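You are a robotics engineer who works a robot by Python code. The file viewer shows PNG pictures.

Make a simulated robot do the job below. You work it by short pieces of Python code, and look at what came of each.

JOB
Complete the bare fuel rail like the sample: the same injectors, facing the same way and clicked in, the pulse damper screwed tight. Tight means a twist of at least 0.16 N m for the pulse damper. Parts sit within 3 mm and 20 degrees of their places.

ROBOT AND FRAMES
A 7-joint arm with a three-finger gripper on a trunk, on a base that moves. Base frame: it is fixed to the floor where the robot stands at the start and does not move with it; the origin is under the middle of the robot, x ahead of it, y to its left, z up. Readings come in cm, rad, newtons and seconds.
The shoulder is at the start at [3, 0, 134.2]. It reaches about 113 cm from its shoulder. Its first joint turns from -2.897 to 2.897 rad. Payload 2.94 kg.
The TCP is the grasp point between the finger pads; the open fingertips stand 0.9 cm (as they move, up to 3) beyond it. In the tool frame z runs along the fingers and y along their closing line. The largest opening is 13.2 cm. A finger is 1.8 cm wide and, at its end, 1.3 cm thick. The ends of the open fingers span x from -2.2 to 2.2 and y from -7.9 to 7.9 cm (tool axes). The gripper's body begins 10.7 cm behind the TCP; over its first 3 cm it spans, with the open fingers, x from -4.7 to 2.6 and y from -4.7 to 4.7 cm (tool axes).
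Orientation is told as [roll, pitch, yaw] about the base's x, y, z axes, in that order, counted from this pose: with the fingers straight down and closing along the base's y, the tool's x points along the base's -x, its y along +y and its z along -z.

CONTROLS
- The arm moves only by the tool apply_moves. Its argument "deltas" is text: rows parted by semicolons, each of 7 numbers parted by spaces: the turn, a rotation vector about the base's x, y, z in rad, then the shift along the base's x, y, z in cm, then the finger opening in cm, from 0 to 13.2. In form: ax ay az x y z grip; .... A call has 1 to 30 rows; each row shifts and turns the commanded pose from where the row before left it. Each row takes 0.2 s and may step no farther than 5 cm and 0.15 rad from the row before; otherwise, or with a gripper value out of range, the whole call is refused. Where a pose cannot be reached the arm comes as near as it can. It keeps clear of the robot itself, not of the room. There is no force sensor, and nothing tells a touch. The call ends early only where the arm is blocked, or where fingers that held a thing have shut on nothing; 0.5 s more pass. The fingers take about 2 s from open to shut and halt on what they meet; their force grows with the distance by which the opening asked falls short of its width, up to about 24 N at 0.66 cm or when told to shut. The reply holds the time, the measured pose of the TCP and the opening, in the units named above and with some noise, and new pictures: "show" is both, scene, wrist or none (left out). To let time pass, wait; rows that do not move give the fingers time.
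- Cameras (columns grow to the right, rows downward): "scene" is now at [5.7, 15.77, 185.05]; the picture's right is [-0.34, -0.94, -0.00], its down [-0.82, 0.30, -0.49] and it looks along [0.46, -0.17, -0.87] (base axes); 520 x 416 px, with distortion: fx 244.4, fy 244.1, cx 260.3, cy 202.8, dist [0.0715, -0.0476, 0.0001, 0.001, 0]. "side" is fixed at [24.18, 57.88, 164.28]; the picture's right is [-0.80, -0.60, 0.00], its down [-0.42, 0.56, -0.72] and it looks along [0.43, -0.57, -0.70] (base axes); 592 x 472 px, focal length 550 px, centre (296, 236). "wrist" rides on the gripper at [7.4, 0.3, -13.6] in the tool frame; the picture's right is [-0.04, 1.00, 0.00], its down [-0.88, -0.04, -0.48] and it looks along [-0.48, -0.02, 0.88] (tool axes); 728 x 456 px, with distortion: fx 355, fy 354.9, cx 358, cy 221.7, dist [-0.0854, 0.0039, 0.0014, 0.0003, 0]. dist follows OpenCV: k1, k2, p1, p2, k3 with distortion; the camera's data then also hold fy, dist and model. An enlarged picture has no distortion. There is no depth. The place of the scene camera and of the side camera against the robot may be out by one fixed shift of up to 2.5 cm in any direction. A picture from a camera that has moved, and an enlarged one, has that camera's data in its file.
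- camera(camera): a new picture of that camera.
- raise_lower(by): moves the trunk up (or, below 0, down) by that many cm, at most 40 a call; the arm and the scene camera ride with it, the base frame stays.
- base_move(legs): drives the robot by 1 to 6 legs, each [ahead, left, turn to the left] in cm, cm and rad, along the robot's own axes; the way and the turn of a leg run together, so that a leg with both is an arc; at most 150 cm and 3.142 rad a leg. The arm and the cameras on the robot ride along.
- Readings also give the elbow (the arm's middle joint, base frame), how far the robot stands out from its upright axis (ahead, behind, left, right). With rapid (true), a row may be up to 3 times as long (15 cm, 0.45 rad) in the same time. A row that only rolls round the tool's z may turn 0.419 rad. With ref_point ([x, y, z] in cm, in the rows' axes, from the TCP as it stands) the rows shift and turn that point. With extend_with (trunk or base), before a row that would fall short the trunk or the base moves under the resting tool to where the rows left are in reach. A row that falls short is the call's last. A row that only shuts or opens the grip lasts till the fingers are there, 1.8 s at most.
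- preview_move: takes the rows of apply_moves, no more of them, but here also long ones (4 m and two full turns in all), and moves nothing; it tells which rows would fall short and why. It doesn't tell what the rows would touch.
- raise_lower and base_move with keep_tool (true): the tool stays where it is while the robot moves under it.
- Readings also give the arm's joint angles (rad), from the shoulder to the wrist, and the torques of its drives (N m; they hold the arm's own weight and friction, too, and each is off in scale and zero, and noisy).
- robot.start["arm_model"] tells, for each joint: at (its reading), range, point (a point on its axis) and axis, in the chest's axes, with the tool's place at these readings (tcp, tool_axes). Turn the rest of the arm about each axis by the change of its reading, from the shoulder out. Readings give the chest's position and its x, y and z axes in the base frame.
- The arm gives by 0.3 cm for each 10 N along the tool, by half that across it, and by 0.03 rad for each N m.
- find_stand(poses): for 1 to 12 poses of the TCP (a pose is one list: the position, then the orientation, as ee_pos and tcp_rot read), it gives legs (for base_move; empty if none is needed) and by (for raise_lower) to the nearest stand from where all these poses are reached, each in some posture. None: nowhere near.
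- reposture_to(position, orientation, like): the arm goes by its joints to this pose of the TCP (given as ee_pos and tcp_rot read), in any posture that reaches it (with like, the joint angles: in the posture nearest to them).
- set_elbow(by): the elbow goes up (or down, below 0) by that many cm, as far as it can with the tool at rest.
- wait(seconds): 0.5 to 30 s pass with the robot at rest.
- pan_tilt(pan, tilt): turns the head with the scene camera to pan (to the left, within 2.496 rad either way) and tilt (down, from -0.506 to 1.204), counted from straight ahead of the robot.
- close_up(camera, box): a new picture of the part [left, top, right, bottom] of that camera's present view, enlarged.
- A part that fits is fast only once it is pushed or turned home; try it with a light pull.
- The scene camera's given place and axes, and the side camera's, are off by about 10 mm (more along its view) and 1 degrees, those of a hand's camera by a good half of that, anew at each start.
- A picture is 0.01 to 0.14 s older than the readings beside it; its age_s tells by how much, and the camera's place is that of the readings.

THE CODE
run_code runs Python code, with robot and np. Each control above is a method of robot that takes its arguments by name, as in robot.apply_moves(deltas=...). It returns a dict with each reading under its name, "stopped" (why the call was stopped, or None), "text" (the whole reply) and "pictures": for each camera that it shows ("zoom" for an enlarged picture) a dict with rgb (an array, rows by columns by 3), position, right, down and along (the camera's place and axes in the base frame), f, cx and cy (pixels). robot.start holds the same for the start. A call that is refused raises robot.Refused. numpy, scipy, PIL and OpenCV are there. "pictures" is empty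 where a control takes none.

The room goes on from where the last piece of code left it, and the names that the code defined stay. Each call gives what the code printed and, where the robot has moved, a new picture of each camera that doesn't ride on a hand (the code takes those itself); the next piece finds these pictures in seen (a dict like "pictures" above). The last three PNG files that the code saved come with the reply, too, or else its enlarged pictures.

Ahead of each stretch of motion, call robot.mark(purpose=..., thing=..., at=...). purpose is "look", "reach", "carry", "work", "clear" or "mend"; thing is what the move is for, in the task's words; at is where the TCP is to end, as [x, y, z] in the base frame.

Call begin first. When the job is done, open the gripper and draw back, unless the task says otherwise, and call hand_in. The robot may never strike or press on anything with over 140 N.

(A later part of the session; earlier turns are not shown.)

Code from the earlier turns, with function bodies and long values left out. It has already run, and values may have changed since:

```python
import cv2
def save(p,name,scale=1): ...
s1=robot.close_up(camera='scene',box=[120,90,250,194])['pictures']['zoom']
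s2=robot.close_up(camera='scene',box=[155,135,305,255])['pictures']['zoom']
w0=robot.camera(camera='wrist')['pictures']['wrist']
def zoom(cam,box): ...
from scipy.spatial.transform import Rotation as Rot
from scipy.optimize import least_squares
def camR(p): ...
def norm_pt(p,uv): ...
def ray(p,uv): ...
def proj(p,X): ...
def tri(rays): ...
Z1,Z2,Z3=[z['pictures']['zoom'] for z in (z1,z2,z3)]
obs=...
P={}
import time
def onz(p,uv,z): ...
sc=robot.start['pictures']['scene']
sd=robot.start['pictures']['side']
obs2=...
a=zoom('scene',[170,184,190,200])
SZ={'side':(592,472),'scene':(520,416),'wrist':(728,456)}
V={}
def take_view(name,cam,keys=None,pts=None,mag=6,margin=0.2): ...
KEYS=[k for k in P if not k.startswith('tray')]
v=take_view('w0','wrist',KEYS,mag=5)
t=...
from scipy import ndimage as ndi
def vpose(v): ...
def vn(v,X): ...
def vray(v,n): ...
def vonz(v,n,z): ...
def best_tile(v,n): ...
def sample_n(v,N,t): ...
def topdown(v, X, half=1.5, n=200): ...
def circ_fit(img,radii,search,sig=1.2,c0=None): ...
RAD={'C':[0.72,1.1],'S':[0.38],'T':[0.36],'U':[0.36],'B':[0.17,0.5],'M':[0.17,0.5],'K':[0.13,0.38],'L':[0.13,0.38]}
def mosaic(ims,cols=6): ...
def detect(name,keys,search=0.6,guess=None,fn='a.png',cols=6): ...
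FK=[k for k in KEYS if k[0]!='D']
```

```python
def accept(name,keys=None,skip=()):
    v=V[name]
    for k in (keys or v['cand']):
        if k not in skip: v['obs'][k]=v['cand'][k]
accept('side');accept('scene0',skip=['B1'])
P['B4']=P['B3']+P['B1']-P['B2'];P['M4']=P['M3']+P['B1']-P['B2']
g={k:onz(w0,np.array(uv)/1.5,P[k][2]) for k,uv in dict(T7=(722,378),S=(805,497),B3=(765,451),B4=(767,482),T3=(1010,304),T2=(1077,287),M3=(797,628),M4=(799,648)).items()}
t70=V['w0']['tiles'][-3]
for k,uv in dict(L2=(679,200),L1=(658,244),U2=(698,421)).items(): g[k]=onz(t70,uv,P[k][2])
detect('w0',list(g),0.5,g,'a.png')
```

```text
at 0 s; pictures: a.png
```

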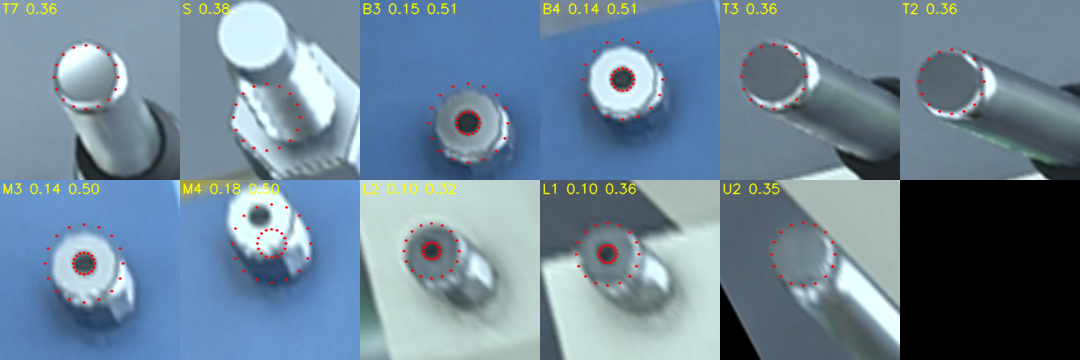

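```python
g['S']=g['S']+np.array([0.62,0.2,0]);g['M4']=g['M4']+np.array([0.68,0.15,0])
detect('w0',list(g),0.5,g,'a.png');accept('w0')
R0=np.diag([-1.,1,-1])
def toolR(rpy): return Rot.from_euler('xyz',rpy).as_matrix()@R0
# nominal hand-eye from start
st=robot.start;Rt=toolR(st['tcp_rot']);wp=st['pictures']['wrist']
print(Rt.T@(wp['position']-np.array(st['ee_pos'])),camR(wp)@Rt)
SIG={'C':0.012,'S':0.03,'T':0.035,'U':0.04,'B':0.012,'M':0.012,'K':0.012,'L':0.012,'N':0.035}
CAL={}
def bundle(verbose=True):
    names=[n for n in V if V[n]['obs']]
    keys=sorted({k for n in names for k in V[n]['obs']})
    nk=len(keys);ki={k:i for i,k in enumerate(keys)}
    groups=[[k for k in keys if k[0]==c] for c in 'CTUBMKL']
    P0=np.array([P[k] for k in keys])
    def unpack(x):
        X=x[:3*nk].reshape(-1,3);m=x[3*nk:3*nk+18].reshape(3,6);pv=x[3*nk+18:].reshape(-1,6);return X,dict(zip(['side','scene','wrist'],m)),pv
    def pose(v,m,d):
        R=camR(v['full']);t=np.array(v['full']['position'],float);mm=m[v['cam']]
        t2=t+R.T@mm[3:];R2=Rot.from_rotvec(mm[:3]).as_matrix()@R
        dR=Rot.from_rotvec(d[:3]).as_matrix();c=v.get('tcp',t)
        return R2@dR.T,c+dR@(t2-c)+d[3:]
    def res(x,rep=False):
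        X,m,pv=unpack(x);r=[];out={}
        for n,d in zip(names,pv):
            v=V[n];R,t=pose(v,m,d);ks=list(v['obs']);c=(X[[ki[k] for k in ks]]-t)@R.T
            e=(c[:,:2]/c[:,2:]-np.array([v['obs'][k] for k in ks]))*c[:,2:]
            s=np.array([SIG[k[0]] for k in ks])[:,None]*(1.5 if v['cam']=='scene' else 1)
            r.append((e/s).ravel());out[n]=dict(zip(ks,np.linalg.norm(e,axis=1).round(3)))
            sg={'side':[1e-5]*3+[1e-3]*3,'scene':[0.004]*3+[0.3]*3,'wrist':[0.002]*3+[0.04]*3}[v['cam']]
            r.append(d/np.array(v.get('sg',sg)))
        for c,(a,b) in dict(side=(0.015,1.5),scene=(0.015,1.5),wrist=(0.008,0.5)).items(): r+= [m[c][:3]/a,m[c][3:]/b]
        for gk in groups:
            if len(gk)>1: z=X[[ki[k] for k in gk],2];r.append((z-z.mean())/0.015)
        r.append(((X-P0)/20).ravel())
        return out if rep else np.concatenate(r)
    x0=np.concatenate([P0.ravel(),np.concatenate([CAL.get(c,np.zeros(6)) for c in ['side','scene','wrist']])]+[V[n].get('d',np.zeros(6)) for n in names])
    s=least_squares(res,x0,loss='soft_l1',f_scale=2.0,x_scale='jac');X,m,pv=unpack(s.x)
    cov=np.linalg.pinv(s.jac.T@s.jac);sdv=np.sqrt(np.diag(cov))
    CAL.update(m)
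    for k in keys: P[k]=X[ki[k]].copy()
    for n,d in zip(names,pv): V[n]['d']=d.copy()
    for n in V: V[n]['pose']=pose(V[n],m,V[n].get('d',np.zeros(6)))
    globals()['posefn']=pose
    if verbose:
        print('cost',s.cost,len(s.fun)-len(s.x))
        for i,c in enumerate(m): print(c,np.round(m[c],4),'sd',sdv[3*nk+6*i:3*nk+6*i+6])
        for n,o in res(s.x,True).items():
            kk=max(o,key=o.get);print(n,len(o),'rms %.3f'%np.sqrt(np.mean(np.square(list(o.values())))),'max',kk,o[kk],'d',V[n]['d'][:3]*1000,V[n]['d'][3:])
        for k in keys:
            if k[0] in 'CSTN' or k in('U1','U4','B2','K1','L1','M3'): print(k,P[k],sdv[3*ki[k]:3*ki[k]+3])
V['w0']['tcp']=np.array(st['ee_pos'])
bundle()
```

```text
[  7.334   0.524 -13.822] [[-0.044  0.999 -0.   ]
 [-0.879 -0.039 -0.474]
 [-0.474 -0.021  0.88 ]]
cost 17.061001873241604 166
side [ 0.001 -0.009  0.007 -0.22   0.973  0.808] sd [0.002 0.006 0.006 0.849 0.687 1.002]
scene [ 0.009  0.003 -0.015  0.491  1.185  0.6  ] sd [0.005 0.006 0.007 0.691 0.633 0.903]
wrist [ 0.011  0.009  0.007  0.005  0.22  -0.2  ] sd [0.005 0.004 0.006 0.482 0.475 0.475]
side 29 rms 0.017 max T2 0.053 d [-0.  0. -0.] [ 0.  0. -0.]
scene0 28 rms 0.032 max S 0.111 d [ 0.842  0.322 -0.713] [-0.032 -0.009 -0.042]
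w0 11 rms 0.013 max T3 0.023 d [-0.666 -0.49   0.119] [0.001 0.    0.002]
B2 [62.456 35.673 89.593] [0.769 0.917 0.87 ]
C1 [67.182 28.995 95.937] [0.777 0.851 0.805]
C2 [69.984 18.573 95.935] [0.775 0.751 0.805]
C3 [72.787  8.151 95.935] [0.782 0.667 0.805]
C4 [75.597 -2.279 95.934] [0.797 0.603 0.805]
K1 [70.218 24.283 94.763] [0.794 0.809 0.817]
L1 [ 94.571  30.82  101.878] [1.049 0.94  0.786]
M3 [99.168 -3.746 96.704] [1.058 0.686 0.828]
S [76.969 -7.496 95.763] [0.807 0.581 0.806]
T1 [51.085 20.093 95.545] [0.638 0.733 0.791]
T2 [52.788 13.643 95.539] [0.631 0.673 0.791]
T3 [54.418  7.19  95.552] [0.627 0.618 0.79 ]
T4 [56.116  0.73  95.548] [0.628 0.572 0.791]
T5 [57.788 -5.691 95.548] [0.632 0.537 0.791]
T6 [ 59.462 -12.119  95.549] [0.64  0.513 0.791]
T7 [ 61.125 -18.553  95.547] [0.651 0.502 0.791]
U1 [ 91.494  35.559 108.898] [1.021 0.98  0.722]
U4 [ 99.935   4.282 108.9  ] [1.064 0.735 0.722]
at 0 s; pictures: a.png
```

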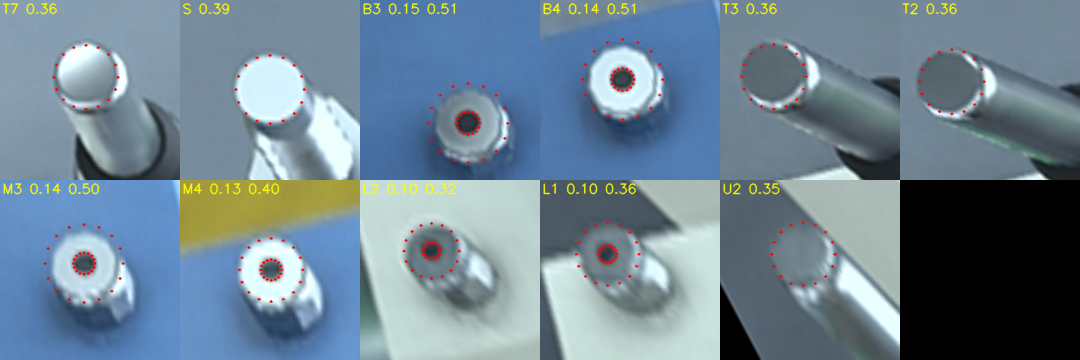

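```python
def look(v,X,half=4,n=500,up=None):
    # virtual camera aimed at X; returns image and a projector
    R,t=vpose(v);a=np.array(X,float)-t;D=np.linalg.norm(a);a/=D
    r=np.cross(a,up if up is not None else [0,0,1.]);r/=np.linalg.norm(r);d=np.cross(a,r)
    s=n/(2*half);g=(np.arange(n)-(n-1)/2)/s
    G=np.array(X)+g[None,:,None]*r+g[:,None,None]*d
    N=vn(v,G.reshape(-1,3)).reshape(n,n,2)
    f=v['full'];K=np.array([[f['f'],0,f['cx']],[0,f.get('fy',f['f']),f['cy']],[0,0,1]])
    k1,k2,p1,p2,_=np.array(f.get('dist',np.zeros(5)),float);x,y=N[...,0],N[...,1];r2=x*x+y*y;q=1+k1*r2+k2*r2*r2
    xd=x*q+2*p1*x*y+p2*(r2+2*x*x);yd=y*q+p1*(r2+2*y*y)+2*p2*x*y
    im=cv2.remap(f['rgb'],(xd*K[0,0]+K[0,2]-.5).astype(np.float32),(yd*K[1,1]+K[1,2]-.5).astype(np.float32),cv2.INTER_CUBIC)
    bt=best_tile(v,vn(v,X)[0])
    for tl in sorted(v['tiles'],key=lambda t:t['f'])+([bt] if bt else []):
        hh,ww=tl['rgb'].shape[:2];u=N[...,0]*tl['f']+tl['cx'];w=N[...,1]*tl['f']+tl['cy'];m=(u>2)&(u<ww-2)&(w>2)&(w<hh-2)
        if m.any(): im[m]=sample_n(v,N,tl)[m]
    def pr(Y):
        Y=np.array(Y,float).reshape(-1,3)-t;return np.stack([Y@r,Y@d],1)/(Y@a)[:,None]*D*s+(n-1)/2
    pr.inv=lambda uv: vn(v,np.array(X)+(uv[0]-(n-1)/2)/s*r+(uv[1]-(n-1)/2)/s*d)[0]
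    return im,pr
def dots(im,uv,col=(255,0,0),r=0.8):
    for u in uv: cv2.circle(im,(int(round(u[0]*16)),int(round(u[1]*16))),int(r*16),col,-1,cv2.LINE_AA,4)
def ring(c,r,n=28,R=np.eye(3)):
    a=np.linspace(0,2*np.pi,n,endpoint=False);return np.array(c)+r*np.stack([np.cos(a),np.sin(a),0*a],1)@R.T
EZ=np.array([0,0,1.])
INJ=[(0,0.36),(-1.7,0.78),(-2.9,0.9),(-6.0,0.9)]
def draw_rings(im,pr,X,M,R=np.eye(3),col=(255,0,0)):
    for z,r in M: dots(im,pr(ring(X+z*R[:,2],r,int(12+r*16),R)),col)
ims=[]
for n,k in (('side','T1'),('side','T4'),('side','U4'),('w0','T7'),('w0','T3'),('side','U1')):
    im,pr=look(V[n],P[k]-3.5*EZ,3.8,420);draw_rings(im,pr,P[k],INJ);ims.append(im)
save(mosaic(ims,3),'a.png')
off=np.mean([P['L%d'%i]-P['K%d'%i] for i in range(1,5)],0);print('sample offset',off,[P['U%d'%i]-off-P['C%d'%i] for i in range(1,5)])
def nob(p,uv): return norm_pt(p,uv)[0]
for k in ('D','DS','trayA','trayB','trayC'):
    P[k],e=tri([vray(V[n],nob(*o)) for n,o in zip(('side','scene0'),obs[k])]);print(k,P[k],e)
SS=P['S']+off;print(SS)
DM=[(2.3,0.3),(1.6,1.9),(0.1,1.9),(-0.85,1.0)]
ims=[]
for n in ('side','scene0'):
    im,pr=look(V[n],SS+0.5*EZ,3,420);draw_rings(im,pr,SS,DM);ims.append(im)
    im,pr=look(V[n],P['D']-1.5*EZ,3,420);draw_rings(im,pr,P['D']-2*EZ,DM);ims.append(im)
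    im,pr=look(V[n],P['S']-0.5*EZ,2,420);draw_rings(im,pr,P['S'],[(0,0.39),(-0.85,0.5),(-0.85,1.0)]);ims.append(im)
save(mosaic(ims,3),'b.png')
```

```text
sample offset [24.351  6.536  7.114] [array([-0.039,  0.028,  5.847]), array([-0.002,  0.01 ,  5.844]), array([-0.021,  0.003,  5.851]), array([-0.013,  0.024,  5.852])]
D [87.956  4.998 90.346] [np.float64(0.0049130568678535875), np.float64(0.00491305686784228)]
DS [101.426  -1.079 104.366] [np.float64(0.05834851265841704), np.float64(0.05834851265842134)]
trayA [53.14  24.362 89.56 ] [np.float64(0.010681769559222478), np.float64(0.01068176955923346)]
trayB [47.361 22.713 89.374] [np.float64(0.08169785477470551), np.float64(0.0816978547747046)]
trayC [ 59.314 -23.125  89.529] [np.float64(0.057276946308418), np.float64(0.05727694630840691)]
[101.32   -0.96  102.877]
at 0 s; pictures: a.png, b.png
```

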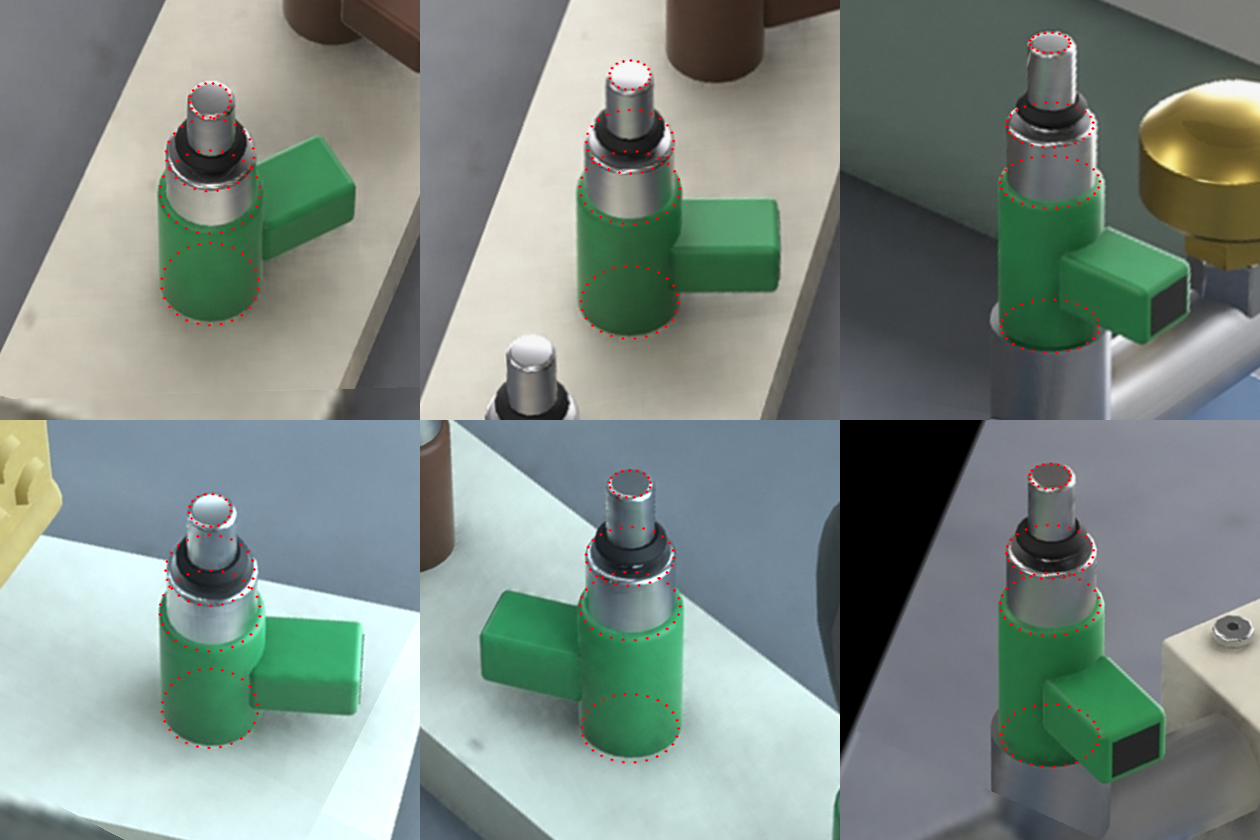

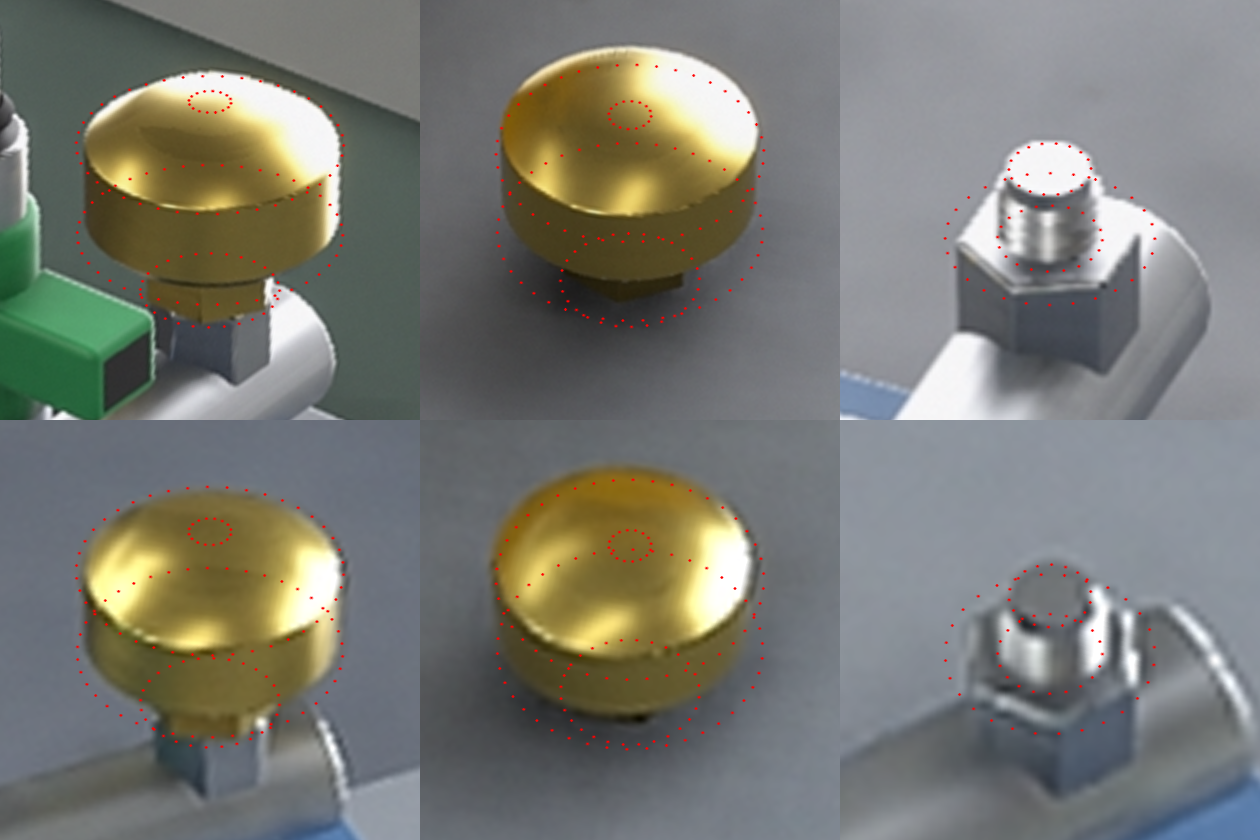

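```python
Rc=camR(wp)@Rt;tc=np.array([7.4,0.3,-13.6])
def toolpt(uv,x=None,y=None,p=w0,Rc=Rc,tc=tc):
    n=nob(p,uv);d=Rc.T@np.array([n[0],n[1],1]);return tc+d*((x-tc[0])/d[0] if x is not None else (y-tc[1])/d[1])
for nm,uv,x in [('thumb tip pad near',(316,293),0.9),('thumb tip pad far',(328,343),-0.9),('tip back',(275,298),0.9),('k1 c',(223,343),1.0),('k1 back',(200,348),0.9),('k2 c',(162,401),1.05),('k2 back',(132,411),0.95),('k3 c',(75,487),1.1),('k3 back',(37,505),1.0),
 ('f tip near',(772,237),2.2),('f tip far',(764,290),0.4),('f2 tip near',(757,320),-0.4),('f2 tip far',(751,366),-2.2),('fk1 c',(868,273),2.3),('fk1 back',(900,283),2.2),('fk2 c',(942,324),2.35),('fk2 back',(980,340),2.25),('fk3 c',(1047,401),2.4),('fk3 back',(1092,415),2.3)]:
    print(nm,toolpt(np.array(uv)/1.5,x=x))
a=zoom('wrist',[10,180,250,380]);b=zoom('wrist',[488,140,728,340]);save(a,'a.png',1.6);save(b,'b.png',1.6);FO=[a,b]
```

```text
thumb tip pad near [ 0.9   -7.043  1.723]
thumb tip pad far [-0.9   -7.042  1.662]
tip back [ 0.9   -8.314  1.484]
k1 c [ 1.    -8.379 -1.596]
k1 back [ 0.9   -9.061 -1.639]
k2 c [ 1.05  -8.378 -4.325]
k2 back [ 0.95  -9.033 -4.544]
k3 c [ 1.1   -8.377 -7.093]
k3 back [ 1.    -8.965 -7.464]
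f tip near [2.2   7.125 1.527]
f tip far [0.4   7.2   1.662]
f2 tip near [-0.4    6.906  1.158]
f2 tip far [-2.2    7.029  1.296]
fk1 c [ 2.3    8.307 -1.67 ]
fk1 back [ 2.2    8.914 -2.108]
fk2 c [ 2.35   8.301 -4.512]
fk2 back [ 2.25   8.798 -5.038]
fk3 c [ 2.4    8.269 -7.275]
fk3 back [ 2.3    8.912 -7.586]
at 0 s; pictures: a.png, b.png
```

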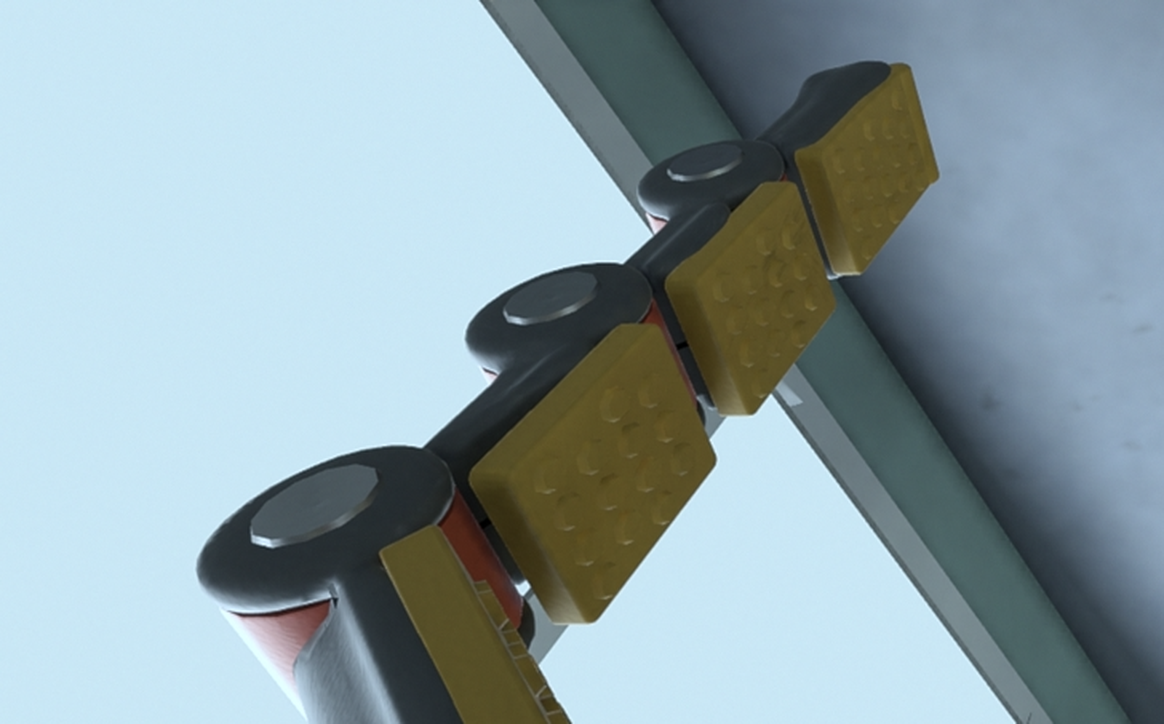

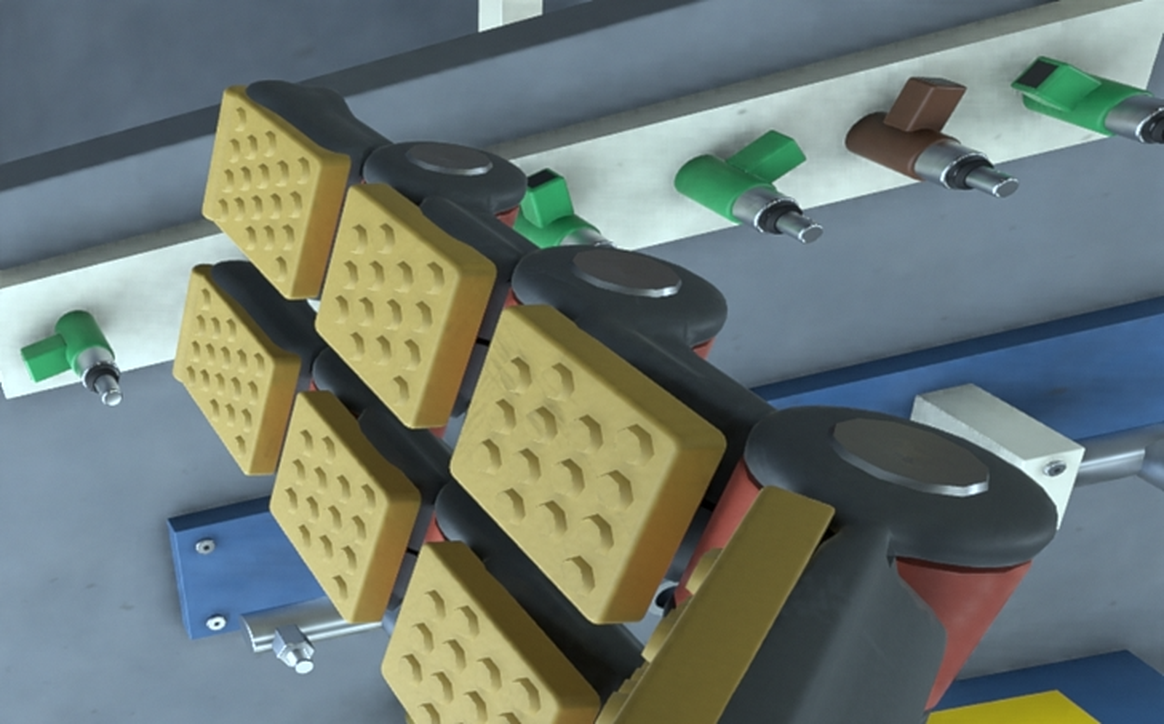

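```python
robot.mark(purpose='reach',thing='pulse damper',at=[88.0,5.0,91.7])
r=robot.base_move(legs=[[20,0,0]]);print(r['text']);last=r
w=robot.camera(camera='wrist')['pictures']['wrist'];save(w,'a.png',1.5)
Rt_=toolR(r['tcp_rot']);print(Rt_.T@(w['position']-np.array(r['ee_pos'])),camR(w)@Rt_)
```

```text
time_s: 2.1
ee_pos: [61.79, -34.02, 121.34]
tcp_rot: [0.001, 0.003, 0.001]
width: 13.21
joint angles: [0.738, 0.086, 0.466, 1.761, 0.002, 0.827, -0.74]
joint torques: [-0.51, -23.19, -16.64, -10.07, 0.27, 0.06, -0.07]
elbow: [36.41, -11.46, 173.26]
trunk travel left (down, up): [-40.6, 13.4]
robot x, y, heading: [20.65, -0.11, 0.004]
stands out: [47.7, 28.5, 27.1, 43.0]
chest position: [21.4, -0.22, 134.09]
chest axes: [[1.0, 0.0014, -0.0058], [-0.0014, 1.0, 0.0014], [0.0058, -0.0014, 1.0]]
head pan, tilt: [-0.349, 1.051]
[  7.29    0.181 -13.538] [[-0.045  0.999  0.   ]
 [-0.878 -0.039 -0.477]
 [-0.476 -0.021  0.879]]
at 2 s; pictures: scene, side, a.png
```

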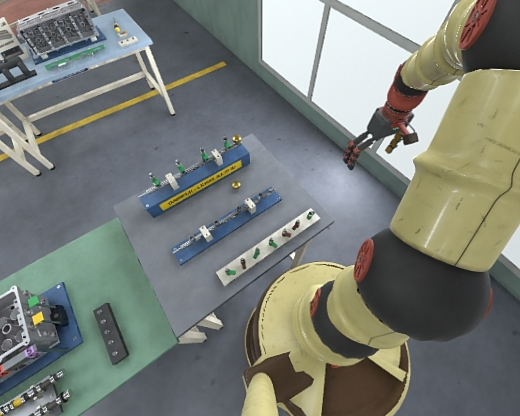

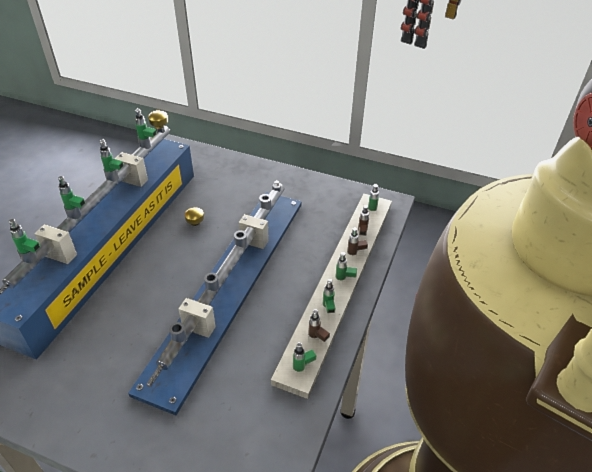

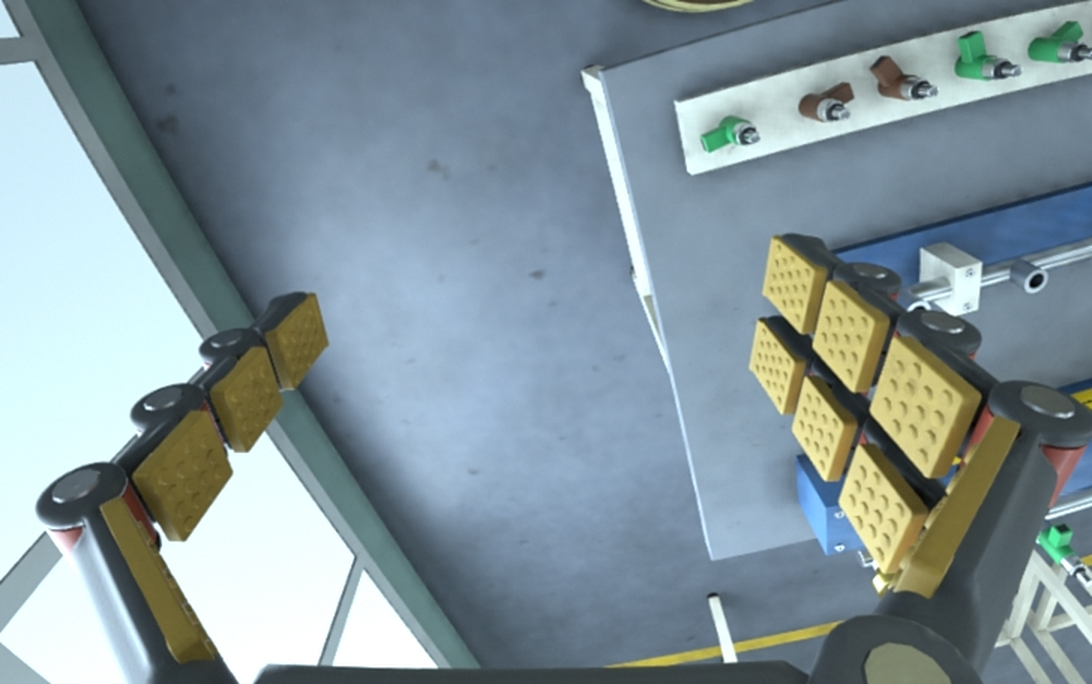

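```python
HE=[]
def log_he(r,w):
    Rt_=toolR(r['tcp_rot']);HE.append((Rt_.T@(w['position']-np.array(r['ee_pos'])),camR(w)@Rt_))
log_he(st,wp);log_he(r,w)
def he():
    t=np.mean([h[0] for h in HE],0);t=np.clip(t,np.array([7.35,.25,-13.65]),np.array([7.45,.35,-13.55]))
    return Rot.from_matrix([h[1] for h in HE]).mean().as_matrix(),t
def hand(w):
    Rc,tc=HEF if 'HEF' in globals() else he();Rt=camR(w).T@Rc;return np.array(w['position'])-Rt@tc,Rt
def rpy(Rt): return Rot.from_matrix(Rt@R0.T).as_euler('xyz')
def newview(name,cam,keys,pts=None,mag=6):
    V.pop(name,None)
    full=robot.camera(camera=cam)['pictures'][cam]
    v=V[name]=dict(cam=cam,full=full,tiles=[],obs={})
    if cam=='wrist': v['tcp']=hand(full)[0]
    v['pose']=posefn(v,CAL,np.zeros(6))
    add_tiles(v,[P[k] for k in keys]+list(pts or []),mag);return v
def fullpx(v,X):
    R,t=vpose(v);f=dict(v['full']);f.update(position=t,right=R[0],down=R[1],along=R[2]);return proj(f,X)
def add_tiles(v,L,mag=6,margin=0.18):
    cam=v['cam'];W,H=SZ[cam];w,h=W/mag,H/mag;R,t0=vpose(v)
    for X in L:
        n=vn(v,X)[0]
        if (np.array(X)-t0)@R[2]<3 or np.abs(n).max()>1.4: continue
        u=fullpx(v,X)[0]
        if not(2<u[0]<W-2 and 2<u[1]<H-2): continue
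        ok=False
        for t in v['tiles']:
            hh,ww=t['rgb'].shape[:2];q=n*t['f']+[t['cx'],t['cy']]
            if margin*ww<q[0]<(1-margin)*ww and margin*hh<q[1]<(1-margin)*hh and t['f']>0.7*mag*v['full']['f']: ok=True
        if ok: continue
        x0=int(np.clip(u[0]-w/2,0,W-w));y0=int(np.clip(u[1]-h/2,0,H-h))
        v['tiles'].append(zoom(cam,[x0,y0,x0+w,y0+h]))
P['M1']=P['M2']+P['B1']-P['B2']
FK=[k for k in P if k[0] in 'CSTUBMKL']
newview('scene1','scene',FK,[P['D']]);detect('scene1',FK,0.8,None,'a.png',7)
newview('w1','wrist',FK,mag=5);detect('w1',FK,0.8,None,'b.png',7)
```

```text
at 2 s; pictures: a.png, b.png
```

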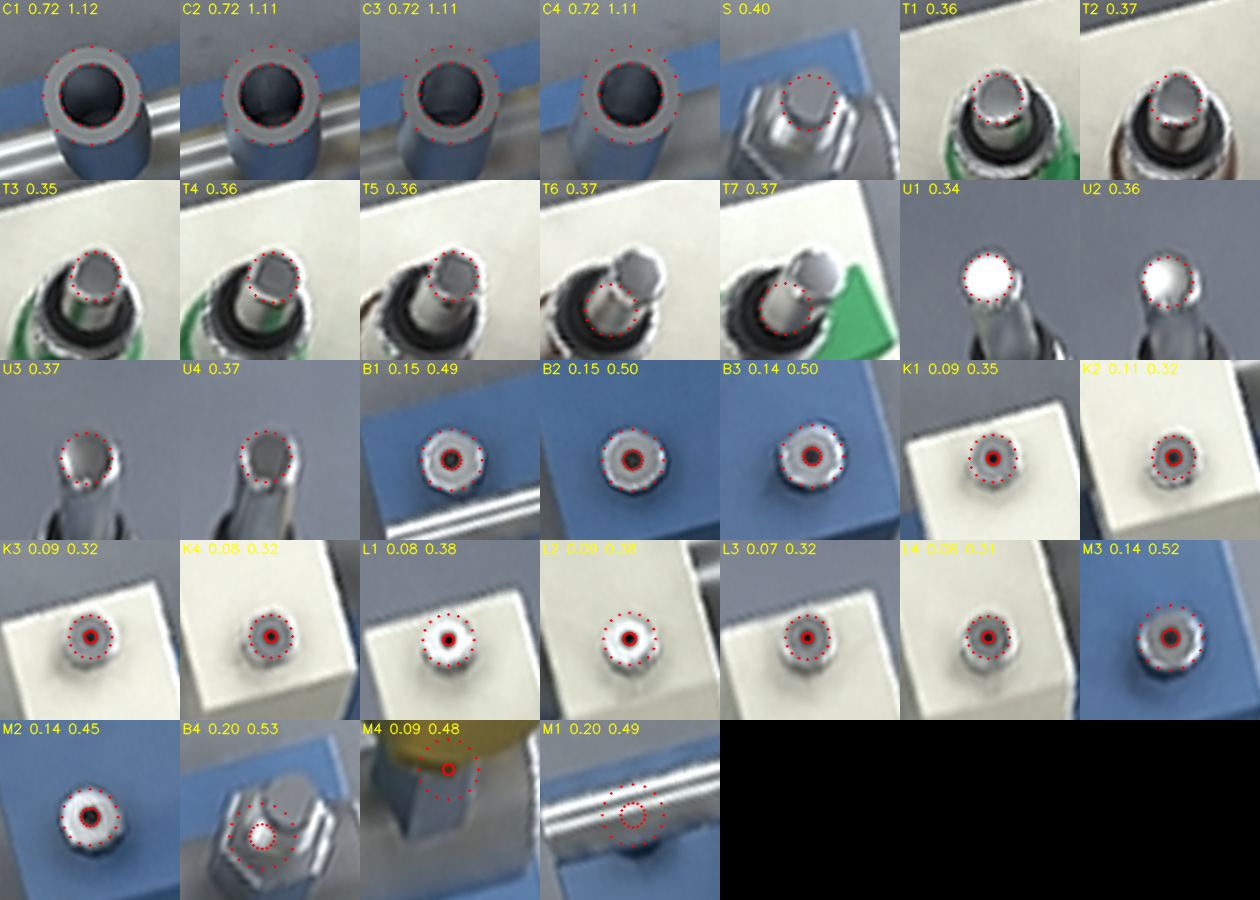

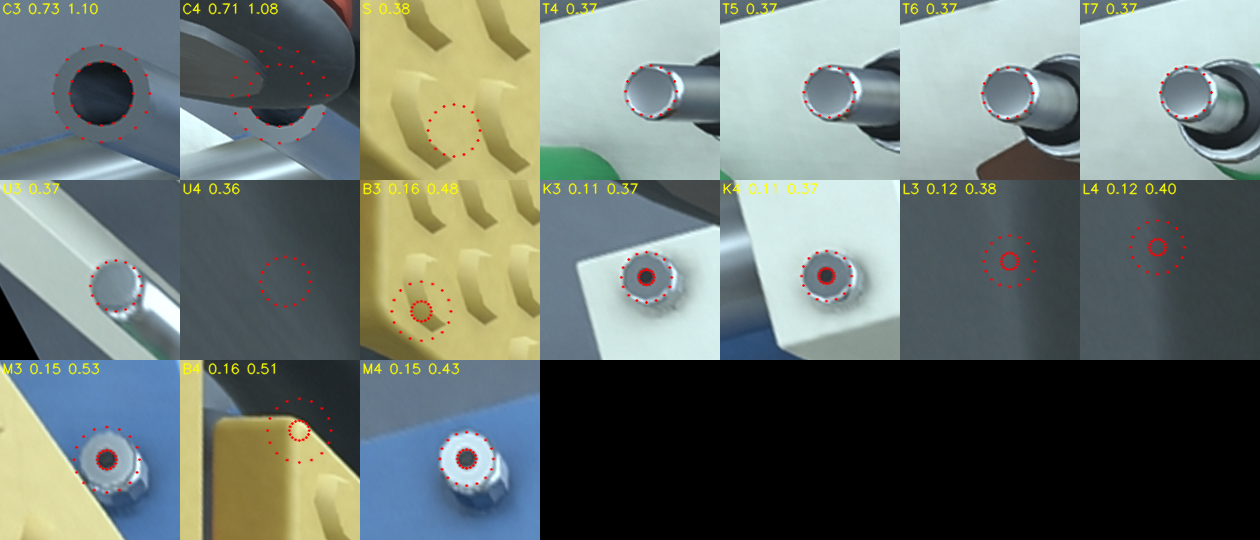

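```python
accept('scene1',skip=['T6','T7','B4','M4','M1']);accept('w1',['C3','C4','T4','T5','T6','T7','U3','K3','K4','M3','M4'])
V['w0']['sg']=[0.003]*3+[0.2]*3
th=[[(911,65),(940,179),(860,275),None],[(794,182),(836,303),(752,415),None],[(657,324),(717,462),(593,623),None]]
f1=[[(224,86),(202,215),(288,298),(322,152)],[(352,184),(315,324),(412,428),(464,268)],[(508,306),(449,467),(591,623),(682,437)]]
f2=[[(193,266),(173,376),(248,474),(272,351)],[(299,391),(269,511),(351,622),(388,492)]]
Rc0,tc0=he()
def padres(x):
    m=x[:6];w,c=x[6:8];zs=np.r_[0.9,x[8:13]];r=[]
    R=Rot.from_rotvec(m[:3]).as_matrix()@Rc0;t=tc0+Rc0.T@m[3:]
    for pads,p,y,xc in ((th,FO[0],-6.6,0),(f1,FO[1],6.6,c),(f2,FO[1],6.6,-c)):
        for i,pd in enumerate(pads):
            for uv,(sx,zi) in zip(pd,((1,0),(-1,0),(-1,1),(1,1))):
                if uv is None: continue
                q=R@(np.array([xc+sx*w,y,zs[2*i+zi]])-t);r+=list((q[:2]/q[2]-nob(p,np.array(uv)/1.6))*q[2]/0.03)
    return np.array(r)
s=least_squares(padres,np.r_[np.zeros(6),0.9,1.3,-1.5,-2,-4,-4.5,-7]);print(s.x,np.sqrt(np.mean(s.fun**2))*0.03,np.sqrt(np.diag(np.linalg.inv(s.jac.T@s.jac))))
PADM=s.x[:6].copy();print('cam in tool',tc0+Rc0.T@PADM[3:])
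bundle()
```

```text
[-0.018  0.002  0.01  -0.058  0.444  0.581  0.858  1.258 -1.619 -2.341 -4.287 -4.984 -6.881] 0.03392892565968898 [0.003 0.003 0.001 0.052 0.043 0.025 0.006 0.008 0.031 0.03  0.03  0.033 0.033]
cam in tool [  6.687   0.262 -13.35 ]
cost 28.650808293147186 242
side [ 0.002 -0.011  0.006 -0.228  0.738  1.195] sd [0.002 0.004 0.004 0.651 0.562 0.732]
scene [ 0.009  0.001 -0.018  0.48   1.099  0.94 ] sd [0.004 0.004 0.005 0.583 0.562 0.682]
wrist [ 0.009  0.01   0.005  0.051  0.161 -0.246] sd [0.004 0.003 0.005 0.463 0.466 0.476]
side 29 rms 0.019 max U4 0.038 d [-0.  0. -0.] [ 0. -0. -0.]
scene0 28 rms 0.033 max S 0.095 d [1.179 0.618 0.087] [-0.025 -0.068 -0.015]
w0 11 rms 0.018 max S 0.034 d [-1.193 -1.453 -0.324] [-0.002 -0.099 -0.1  ]
scene1 27 rms 0.024 max S 0.077 d [-0.376 -0.224 -1.002] [ 0.002  0.056 -0.037]
w1 11 rms 0.010 max T7 0.023 d [-0.1    0.203  0.147] [0.    0.004 0.006]
B2 [62.406 35.312 89.657] [0.593 0.633 0.616]
C1 [67.096 28.647 95.997] [0.578 0.603 0.588]
C2 [69.847 18.265 95.998] [0.561 0.561 0.588]
C3 [72.608  7.882 95.999] [0.55  0.527 0.588]
C4 [75.357 -2.505 96.001] [0.544 0.503 0.588]
K1 [70.106 23.944 94.821] [0.575 0.585 0.593]
L1 [ 94.39   30.393 101.873] [0.664 0.653 0.585]
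M3 [98.863 -4.061 96.703] [0.637 0.551 0.602]
S [76.729 -7.729 95.787] [0.546 0.497 0.59 ]
T1 [51.047 19.807 95.59 ] [0.538 0.555 0.583]
T2 [52.713 13.39  95.586] [0.526 0.529 0.583]
T3 [54.326  6.955 95.599] [0.516 0.508 0.583]
T4 [56.006  0.511 95.592] [0.51  0.49  0.583]
T5 [57.653 -5.893 95.592] [0.504 0.477 0.583]
T6 [ 59.3   -12.306  95.593] [0.501 0.468 0.583]
T7 [ 60.943 -18.716  95.59 ] [0.502 0.465 0.583]
U1 [ 91.363  35.124 108.862] [0.659 0.669 0.561]
U4 [ 99.654   3.96  108.864] [0.64  0.571 0.561]
at 2 s; pictures: none, as the robot has not moved
```

```python
HEF=he();print(HEF)
def now():
    w=robot.camera(camera='wrist')['pictures']['wrist'];return hand(w)
def fmt(rows): return '; '.join(' '.join('%.5f'%x for x in r) for r in rows)
LOG=[]
def send(rows,quiet=False,**kw):
    global last,HP,HR
    r=robot.apply_moves(deltas=fmt(rows),show='wrist',**kw);last=r;w=r['pictures']['wrist'];log_he(r,w);HP,HR=hand(w)
    LOG.append({k:r[k] for k in r if k not in('pictures','text')}|dict(p=HP.copy(),R=HR.copy()))
    if not quiet or r['stopped']:
        print('t',r['time_s'],'stop',r['stopped'],'hand',HP,np.round(rpy(HR),4),'ee',r['ee_pos'],'w',r['width']);print('  q',r['joint angles'],'tau',r['joint torques'],'trunk',r['trunk travel left (down, up)'])
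    return r
from scipy.interpolate import PchipInterpolator
def path(way,grip,p0=None,R_0=None,step=3.5,rstep=0.14,yaw0=None,nmin=2,level=True):
    # way: list of (x,y,z,yaw); smooth curve through them; tilt is taken out along the way
    p0=HP if p0 is None else p0;R_0=HR if R_0 is None else R_0
    e=rpy(R_0);y0=e[2] if yaw0 is None else e[2]+2*np.pi*round((yaw0-e[2])/(2*np.pi))
    W=np.array([list(p0)+[y0]]+[list(w) for w in way],float)
    cost=lambda D: np.maximum(np.linalg.norm(D[:,:3],axis=1)/step,np.abs(D[:,3])/rstep)+1e-9
    s=np.r_[0,np.cumsum(cost(np.diff(W,axis=0)))];f=PchipInterpolator(s,W);u=np.linspace(0,s[-1],600);Q=f(u)
    L=np.r_[0,np.cumsum(cost(np.diff(Q,axis=0)))]
    n=nmin
    while True:
        prof=np.minimum(1,np.minimum(np.arange(n)+1,n-np.arange(n))/2.5)
        if prof.sum()>=L[-1]: break
        n+=1
    fr=np.r_[0,np.cumsum(prof)]/prof.sum();Qs=f(np.interp(fr*L[-1],L,u))
    Rs=[toolR([e[0]*(1-a*level),e[1]*(1-a*level),q[3]]) for a,q in zip(fr,Qs)]
    gs=[grip(a) for a in fr[1:]] if callable(grip) else [grip]*n
    return [list(Rot.from_matrix(Rs[i+1]@Rs[i].T).as_rotvec())+list(Qs[i+1,:3]-Qs[i,:3])+[gs[i]] for i in range(n)]
HP,HR=now();print(HP,rpy(HR))
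d=P['C1']-P['C4'];YAW=np.arctan2(d[1],d[0])-np.pi/2;print('rail yaw',YAW)
rows=path([(77,-11,109,0.16)],6.0)
full=path([(77,-11,109,0.16),(87.8,4.7,101,YAW),(87.8,4.7,91.5,YAW)],6.0)
print(len(full),robot.preview_move(deltas=fmt(full))['text'])
robot.mark(purpose='reach',thing='pulse damper',at=[87.8,4.7,91.7])
send(rows)
newview('w2','wrist',FK,[P['D']],mag=5);detect('w2',FK,0.8,None,'b.png',7);save(V['w2']['full'],'a.png',1.5)
```

```text
(array([[-0.044,  0.999, -0.   ],
       [-0.879, -0.039, -0.476],
       [-0.475, -0.021,  0.88 ]]), array([  7.35,   0.35, -13.65]))
[ 61.867 -34.194 121.237] [0.001 0.002 0.001]
rail yaw 0.25922819422154064
20 every row is in reach
t 5.6 stop None hand [ 76.631 -10.709 109.21 ] [-0.    -0.003  0.158] ee [76.6, -10.71, 109.29] w 5.98
  q [0.204, 0.284, 0.562, 1.667, 0.003, 0.623, -0.361] tau [-0.45, -26.59, -18.35, -9.17, 0.1, 0.08, -0.07] trunk [-40.6, 13.4]
at 6 s; pictures: scene, side, b.png, a.png
```

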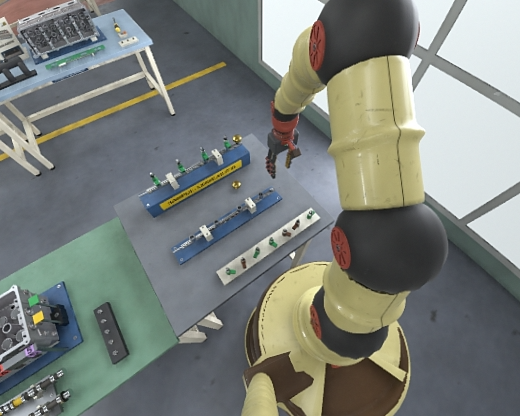

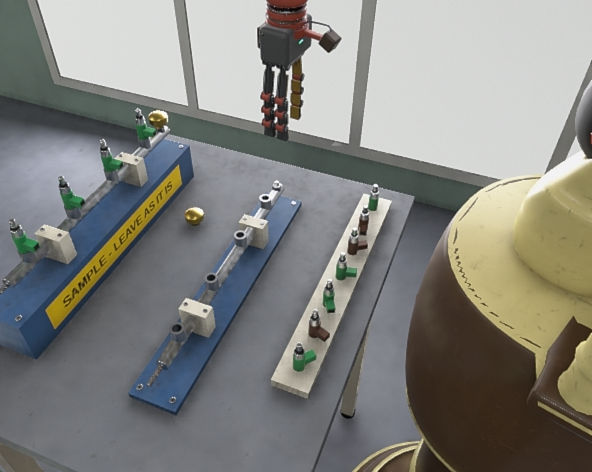

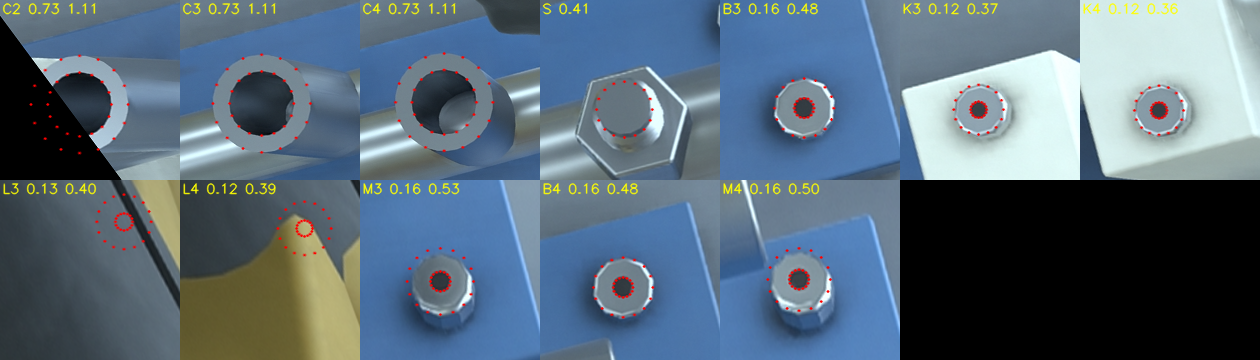

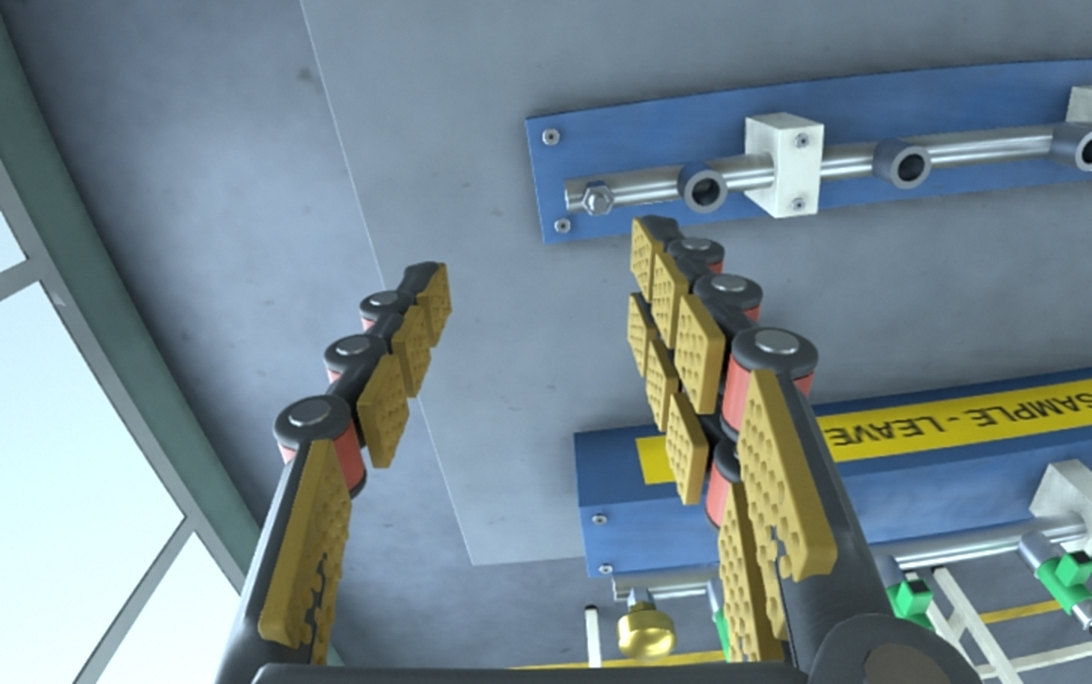

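```python
print(last['text']);print(now()[0],V['w2']['tcp'])
accept('w2',['C3','C4','S','B3','K3','K4','M3','B4','M4']);bundle()
def sideview(pts,mag=6):
    full=robot.camera(camera='side')['pictures']['side'];v=dict(cam='side',full=full,tiles=[],obs={},pose=V['side']['pose']);add_tiles(v,pts,mag);return v
def finger_pts(w,ext):
    L=[]
    for y,xs in ((-w/2,(-.9,.9)),(w/2,(-2.2,-.4,.4,2.2))):
        for x in xs:
            L+= [[x,y,ext],[x,y+np.sign(y)*1.3,ext]]
    return np.array(L)
sv2=sideview([HP]);sv2['hand']=(HP.copy(),HR.copy())
im,pr=look(sv2,HP,5,900);dots(im,pr(HP+finger_pts(6,2.8)@HR.T),r=2);dots(im,pr(HP),(0,255,0),2);save(im,'a.png')
add_tiles(V['w2'],[HP+HR@np.array(q) for q in ([0,-3,2],[0,3,2])],4)
im,pr=look(V['w2'],HP-2*EZ,5,900);dots(im,pr(HP+finger_pts(6,2.8)@HR.T),r=2);dots(im,pr(HP),(0,255,0),2);save(im,'b.png')
```

```text
time_s: 5.6
ee_pos: [76.6, -10.71, 109.29]
tcp_rot: [0.002, -0.001, 0.154]
width: 5.98
joint angles: [0.204, 0.284, 0.562, 1.667, 0.003, 0.623, -0.361]
joint torques: [-0.45, -26.59, -18.35, -9.17, 0.1, 0.08, -0.07]
elbow: [48.82, -5.22, 167.4]
joints allow a turn about the tool's z of: [3.316, -2.618]
trunk travel left (down, up): [-40.6, 13.4]
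robot x, y, heading: [20.75, 0.19, 0.006]
stands out: [61.9, 28.5, 27.4, 27.0]
chest position: [21.31, 0.05, 134.1]
chest axes: [[1.0, 0.0014, -0.0046], [-0.0014, 1.0, -0.0001], [0.0046, 0.0001, 1.0]]
head pan, tilt: [-0.351, 1.051]
[ 76.631 -10.709 109.21 ] [ 76.631 -10.709 109.21 ]
cost 31.379821082483808 260
side [ 0.002 -0.007  0.012  0.7    0.669  1.327] sd [0.001 0.003 0.003 0.398 0.437 0.423]
scene [ 0.01   0.004 -0.011  1.108  1.201  0.973] sd [0.004 0.004 0.004 0.458 0.473 0.495]
wrist [ 0.009  0.006  0.011 -0.091  0.05  -0.302] sd [0.003 0.002 0.003 0.449 0.443 0.483]
side 29 rms 0.020 max T3 0.038 d [-0.  0.  0.] [-0. -0. -0.]
scene0 28 rms 0.032 max S 0.089 d [1.183 0.517 0.271] [ 0.003 -0.153 -0.014]
w0 11 rms 0.018 max S 0.032 d [-1.284 -1.557  0.228] [ 0.066 -0.205 -0.069]
scene1 27 rms 0.023 max S 0.072 d [-0.334 -0.089 -0.79 ] [-0.037  0.118 -0.041]
w1 11 rms 0.012 max T7 0.03 d [0.886 0.358 0.985] [-0.014  0.017  0.015]
w2 9 rms 0.008 max S 0.022 d [-0.857 -0.28  -0.742] [ 0.012 -0.009 -0.01 ]
B2 [61.703 34.988 89.924] [0.421 0.406 0.497]
C1 [66.426 28.384 96.23 ] [0.428 0.416 0.493]
C2 [69.24  18.065 96.231] [0.438 0.425 0.493]
C3 [72.061  7.745 96.234] [0.451 0.437 0.492]
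C4 [74.875 -2.58  96.233] [0.466 0.45  0.492]
K1 [69.455 23.722 95.061] [0.437 0.424 0.493]
L1 [ 93.582  30.318 102.079] [0.48  0.475 0.496]
M3 [98.276 -3.954 96.932] [0.516 0.501 0.498]
S [76.269 -7.778 96.02 ] [0.476 0.457 0.494]
T1 [50.514 19.464 95.82 ] [0.406 0.393 0.493]
T2 [52.219 13.082 95.815] [0.412 0.399 0.493]
T3 [53.871  6.685 95.829] [0.42  0.406 0.493]
T4 [55.59   0.28  95.822] [0.429 0.414 0.493]
T5 [57.277 -6.088 95.822] [0.439 0.422 0.493]
T6 [ 58.964 -12.465  95.823] [0.45  0.431 0.493]
T7 [ 60.643 -18.831  95.821] [0.461 0.441 0.493]
U1 [ 90.54   35.007 109.038] [0.472 0.468 0.493]
U4 [ 99.015   4.038 109.039] [0.506 0.499 0.493]
at 6 s; pictures: a.png, b.png
```

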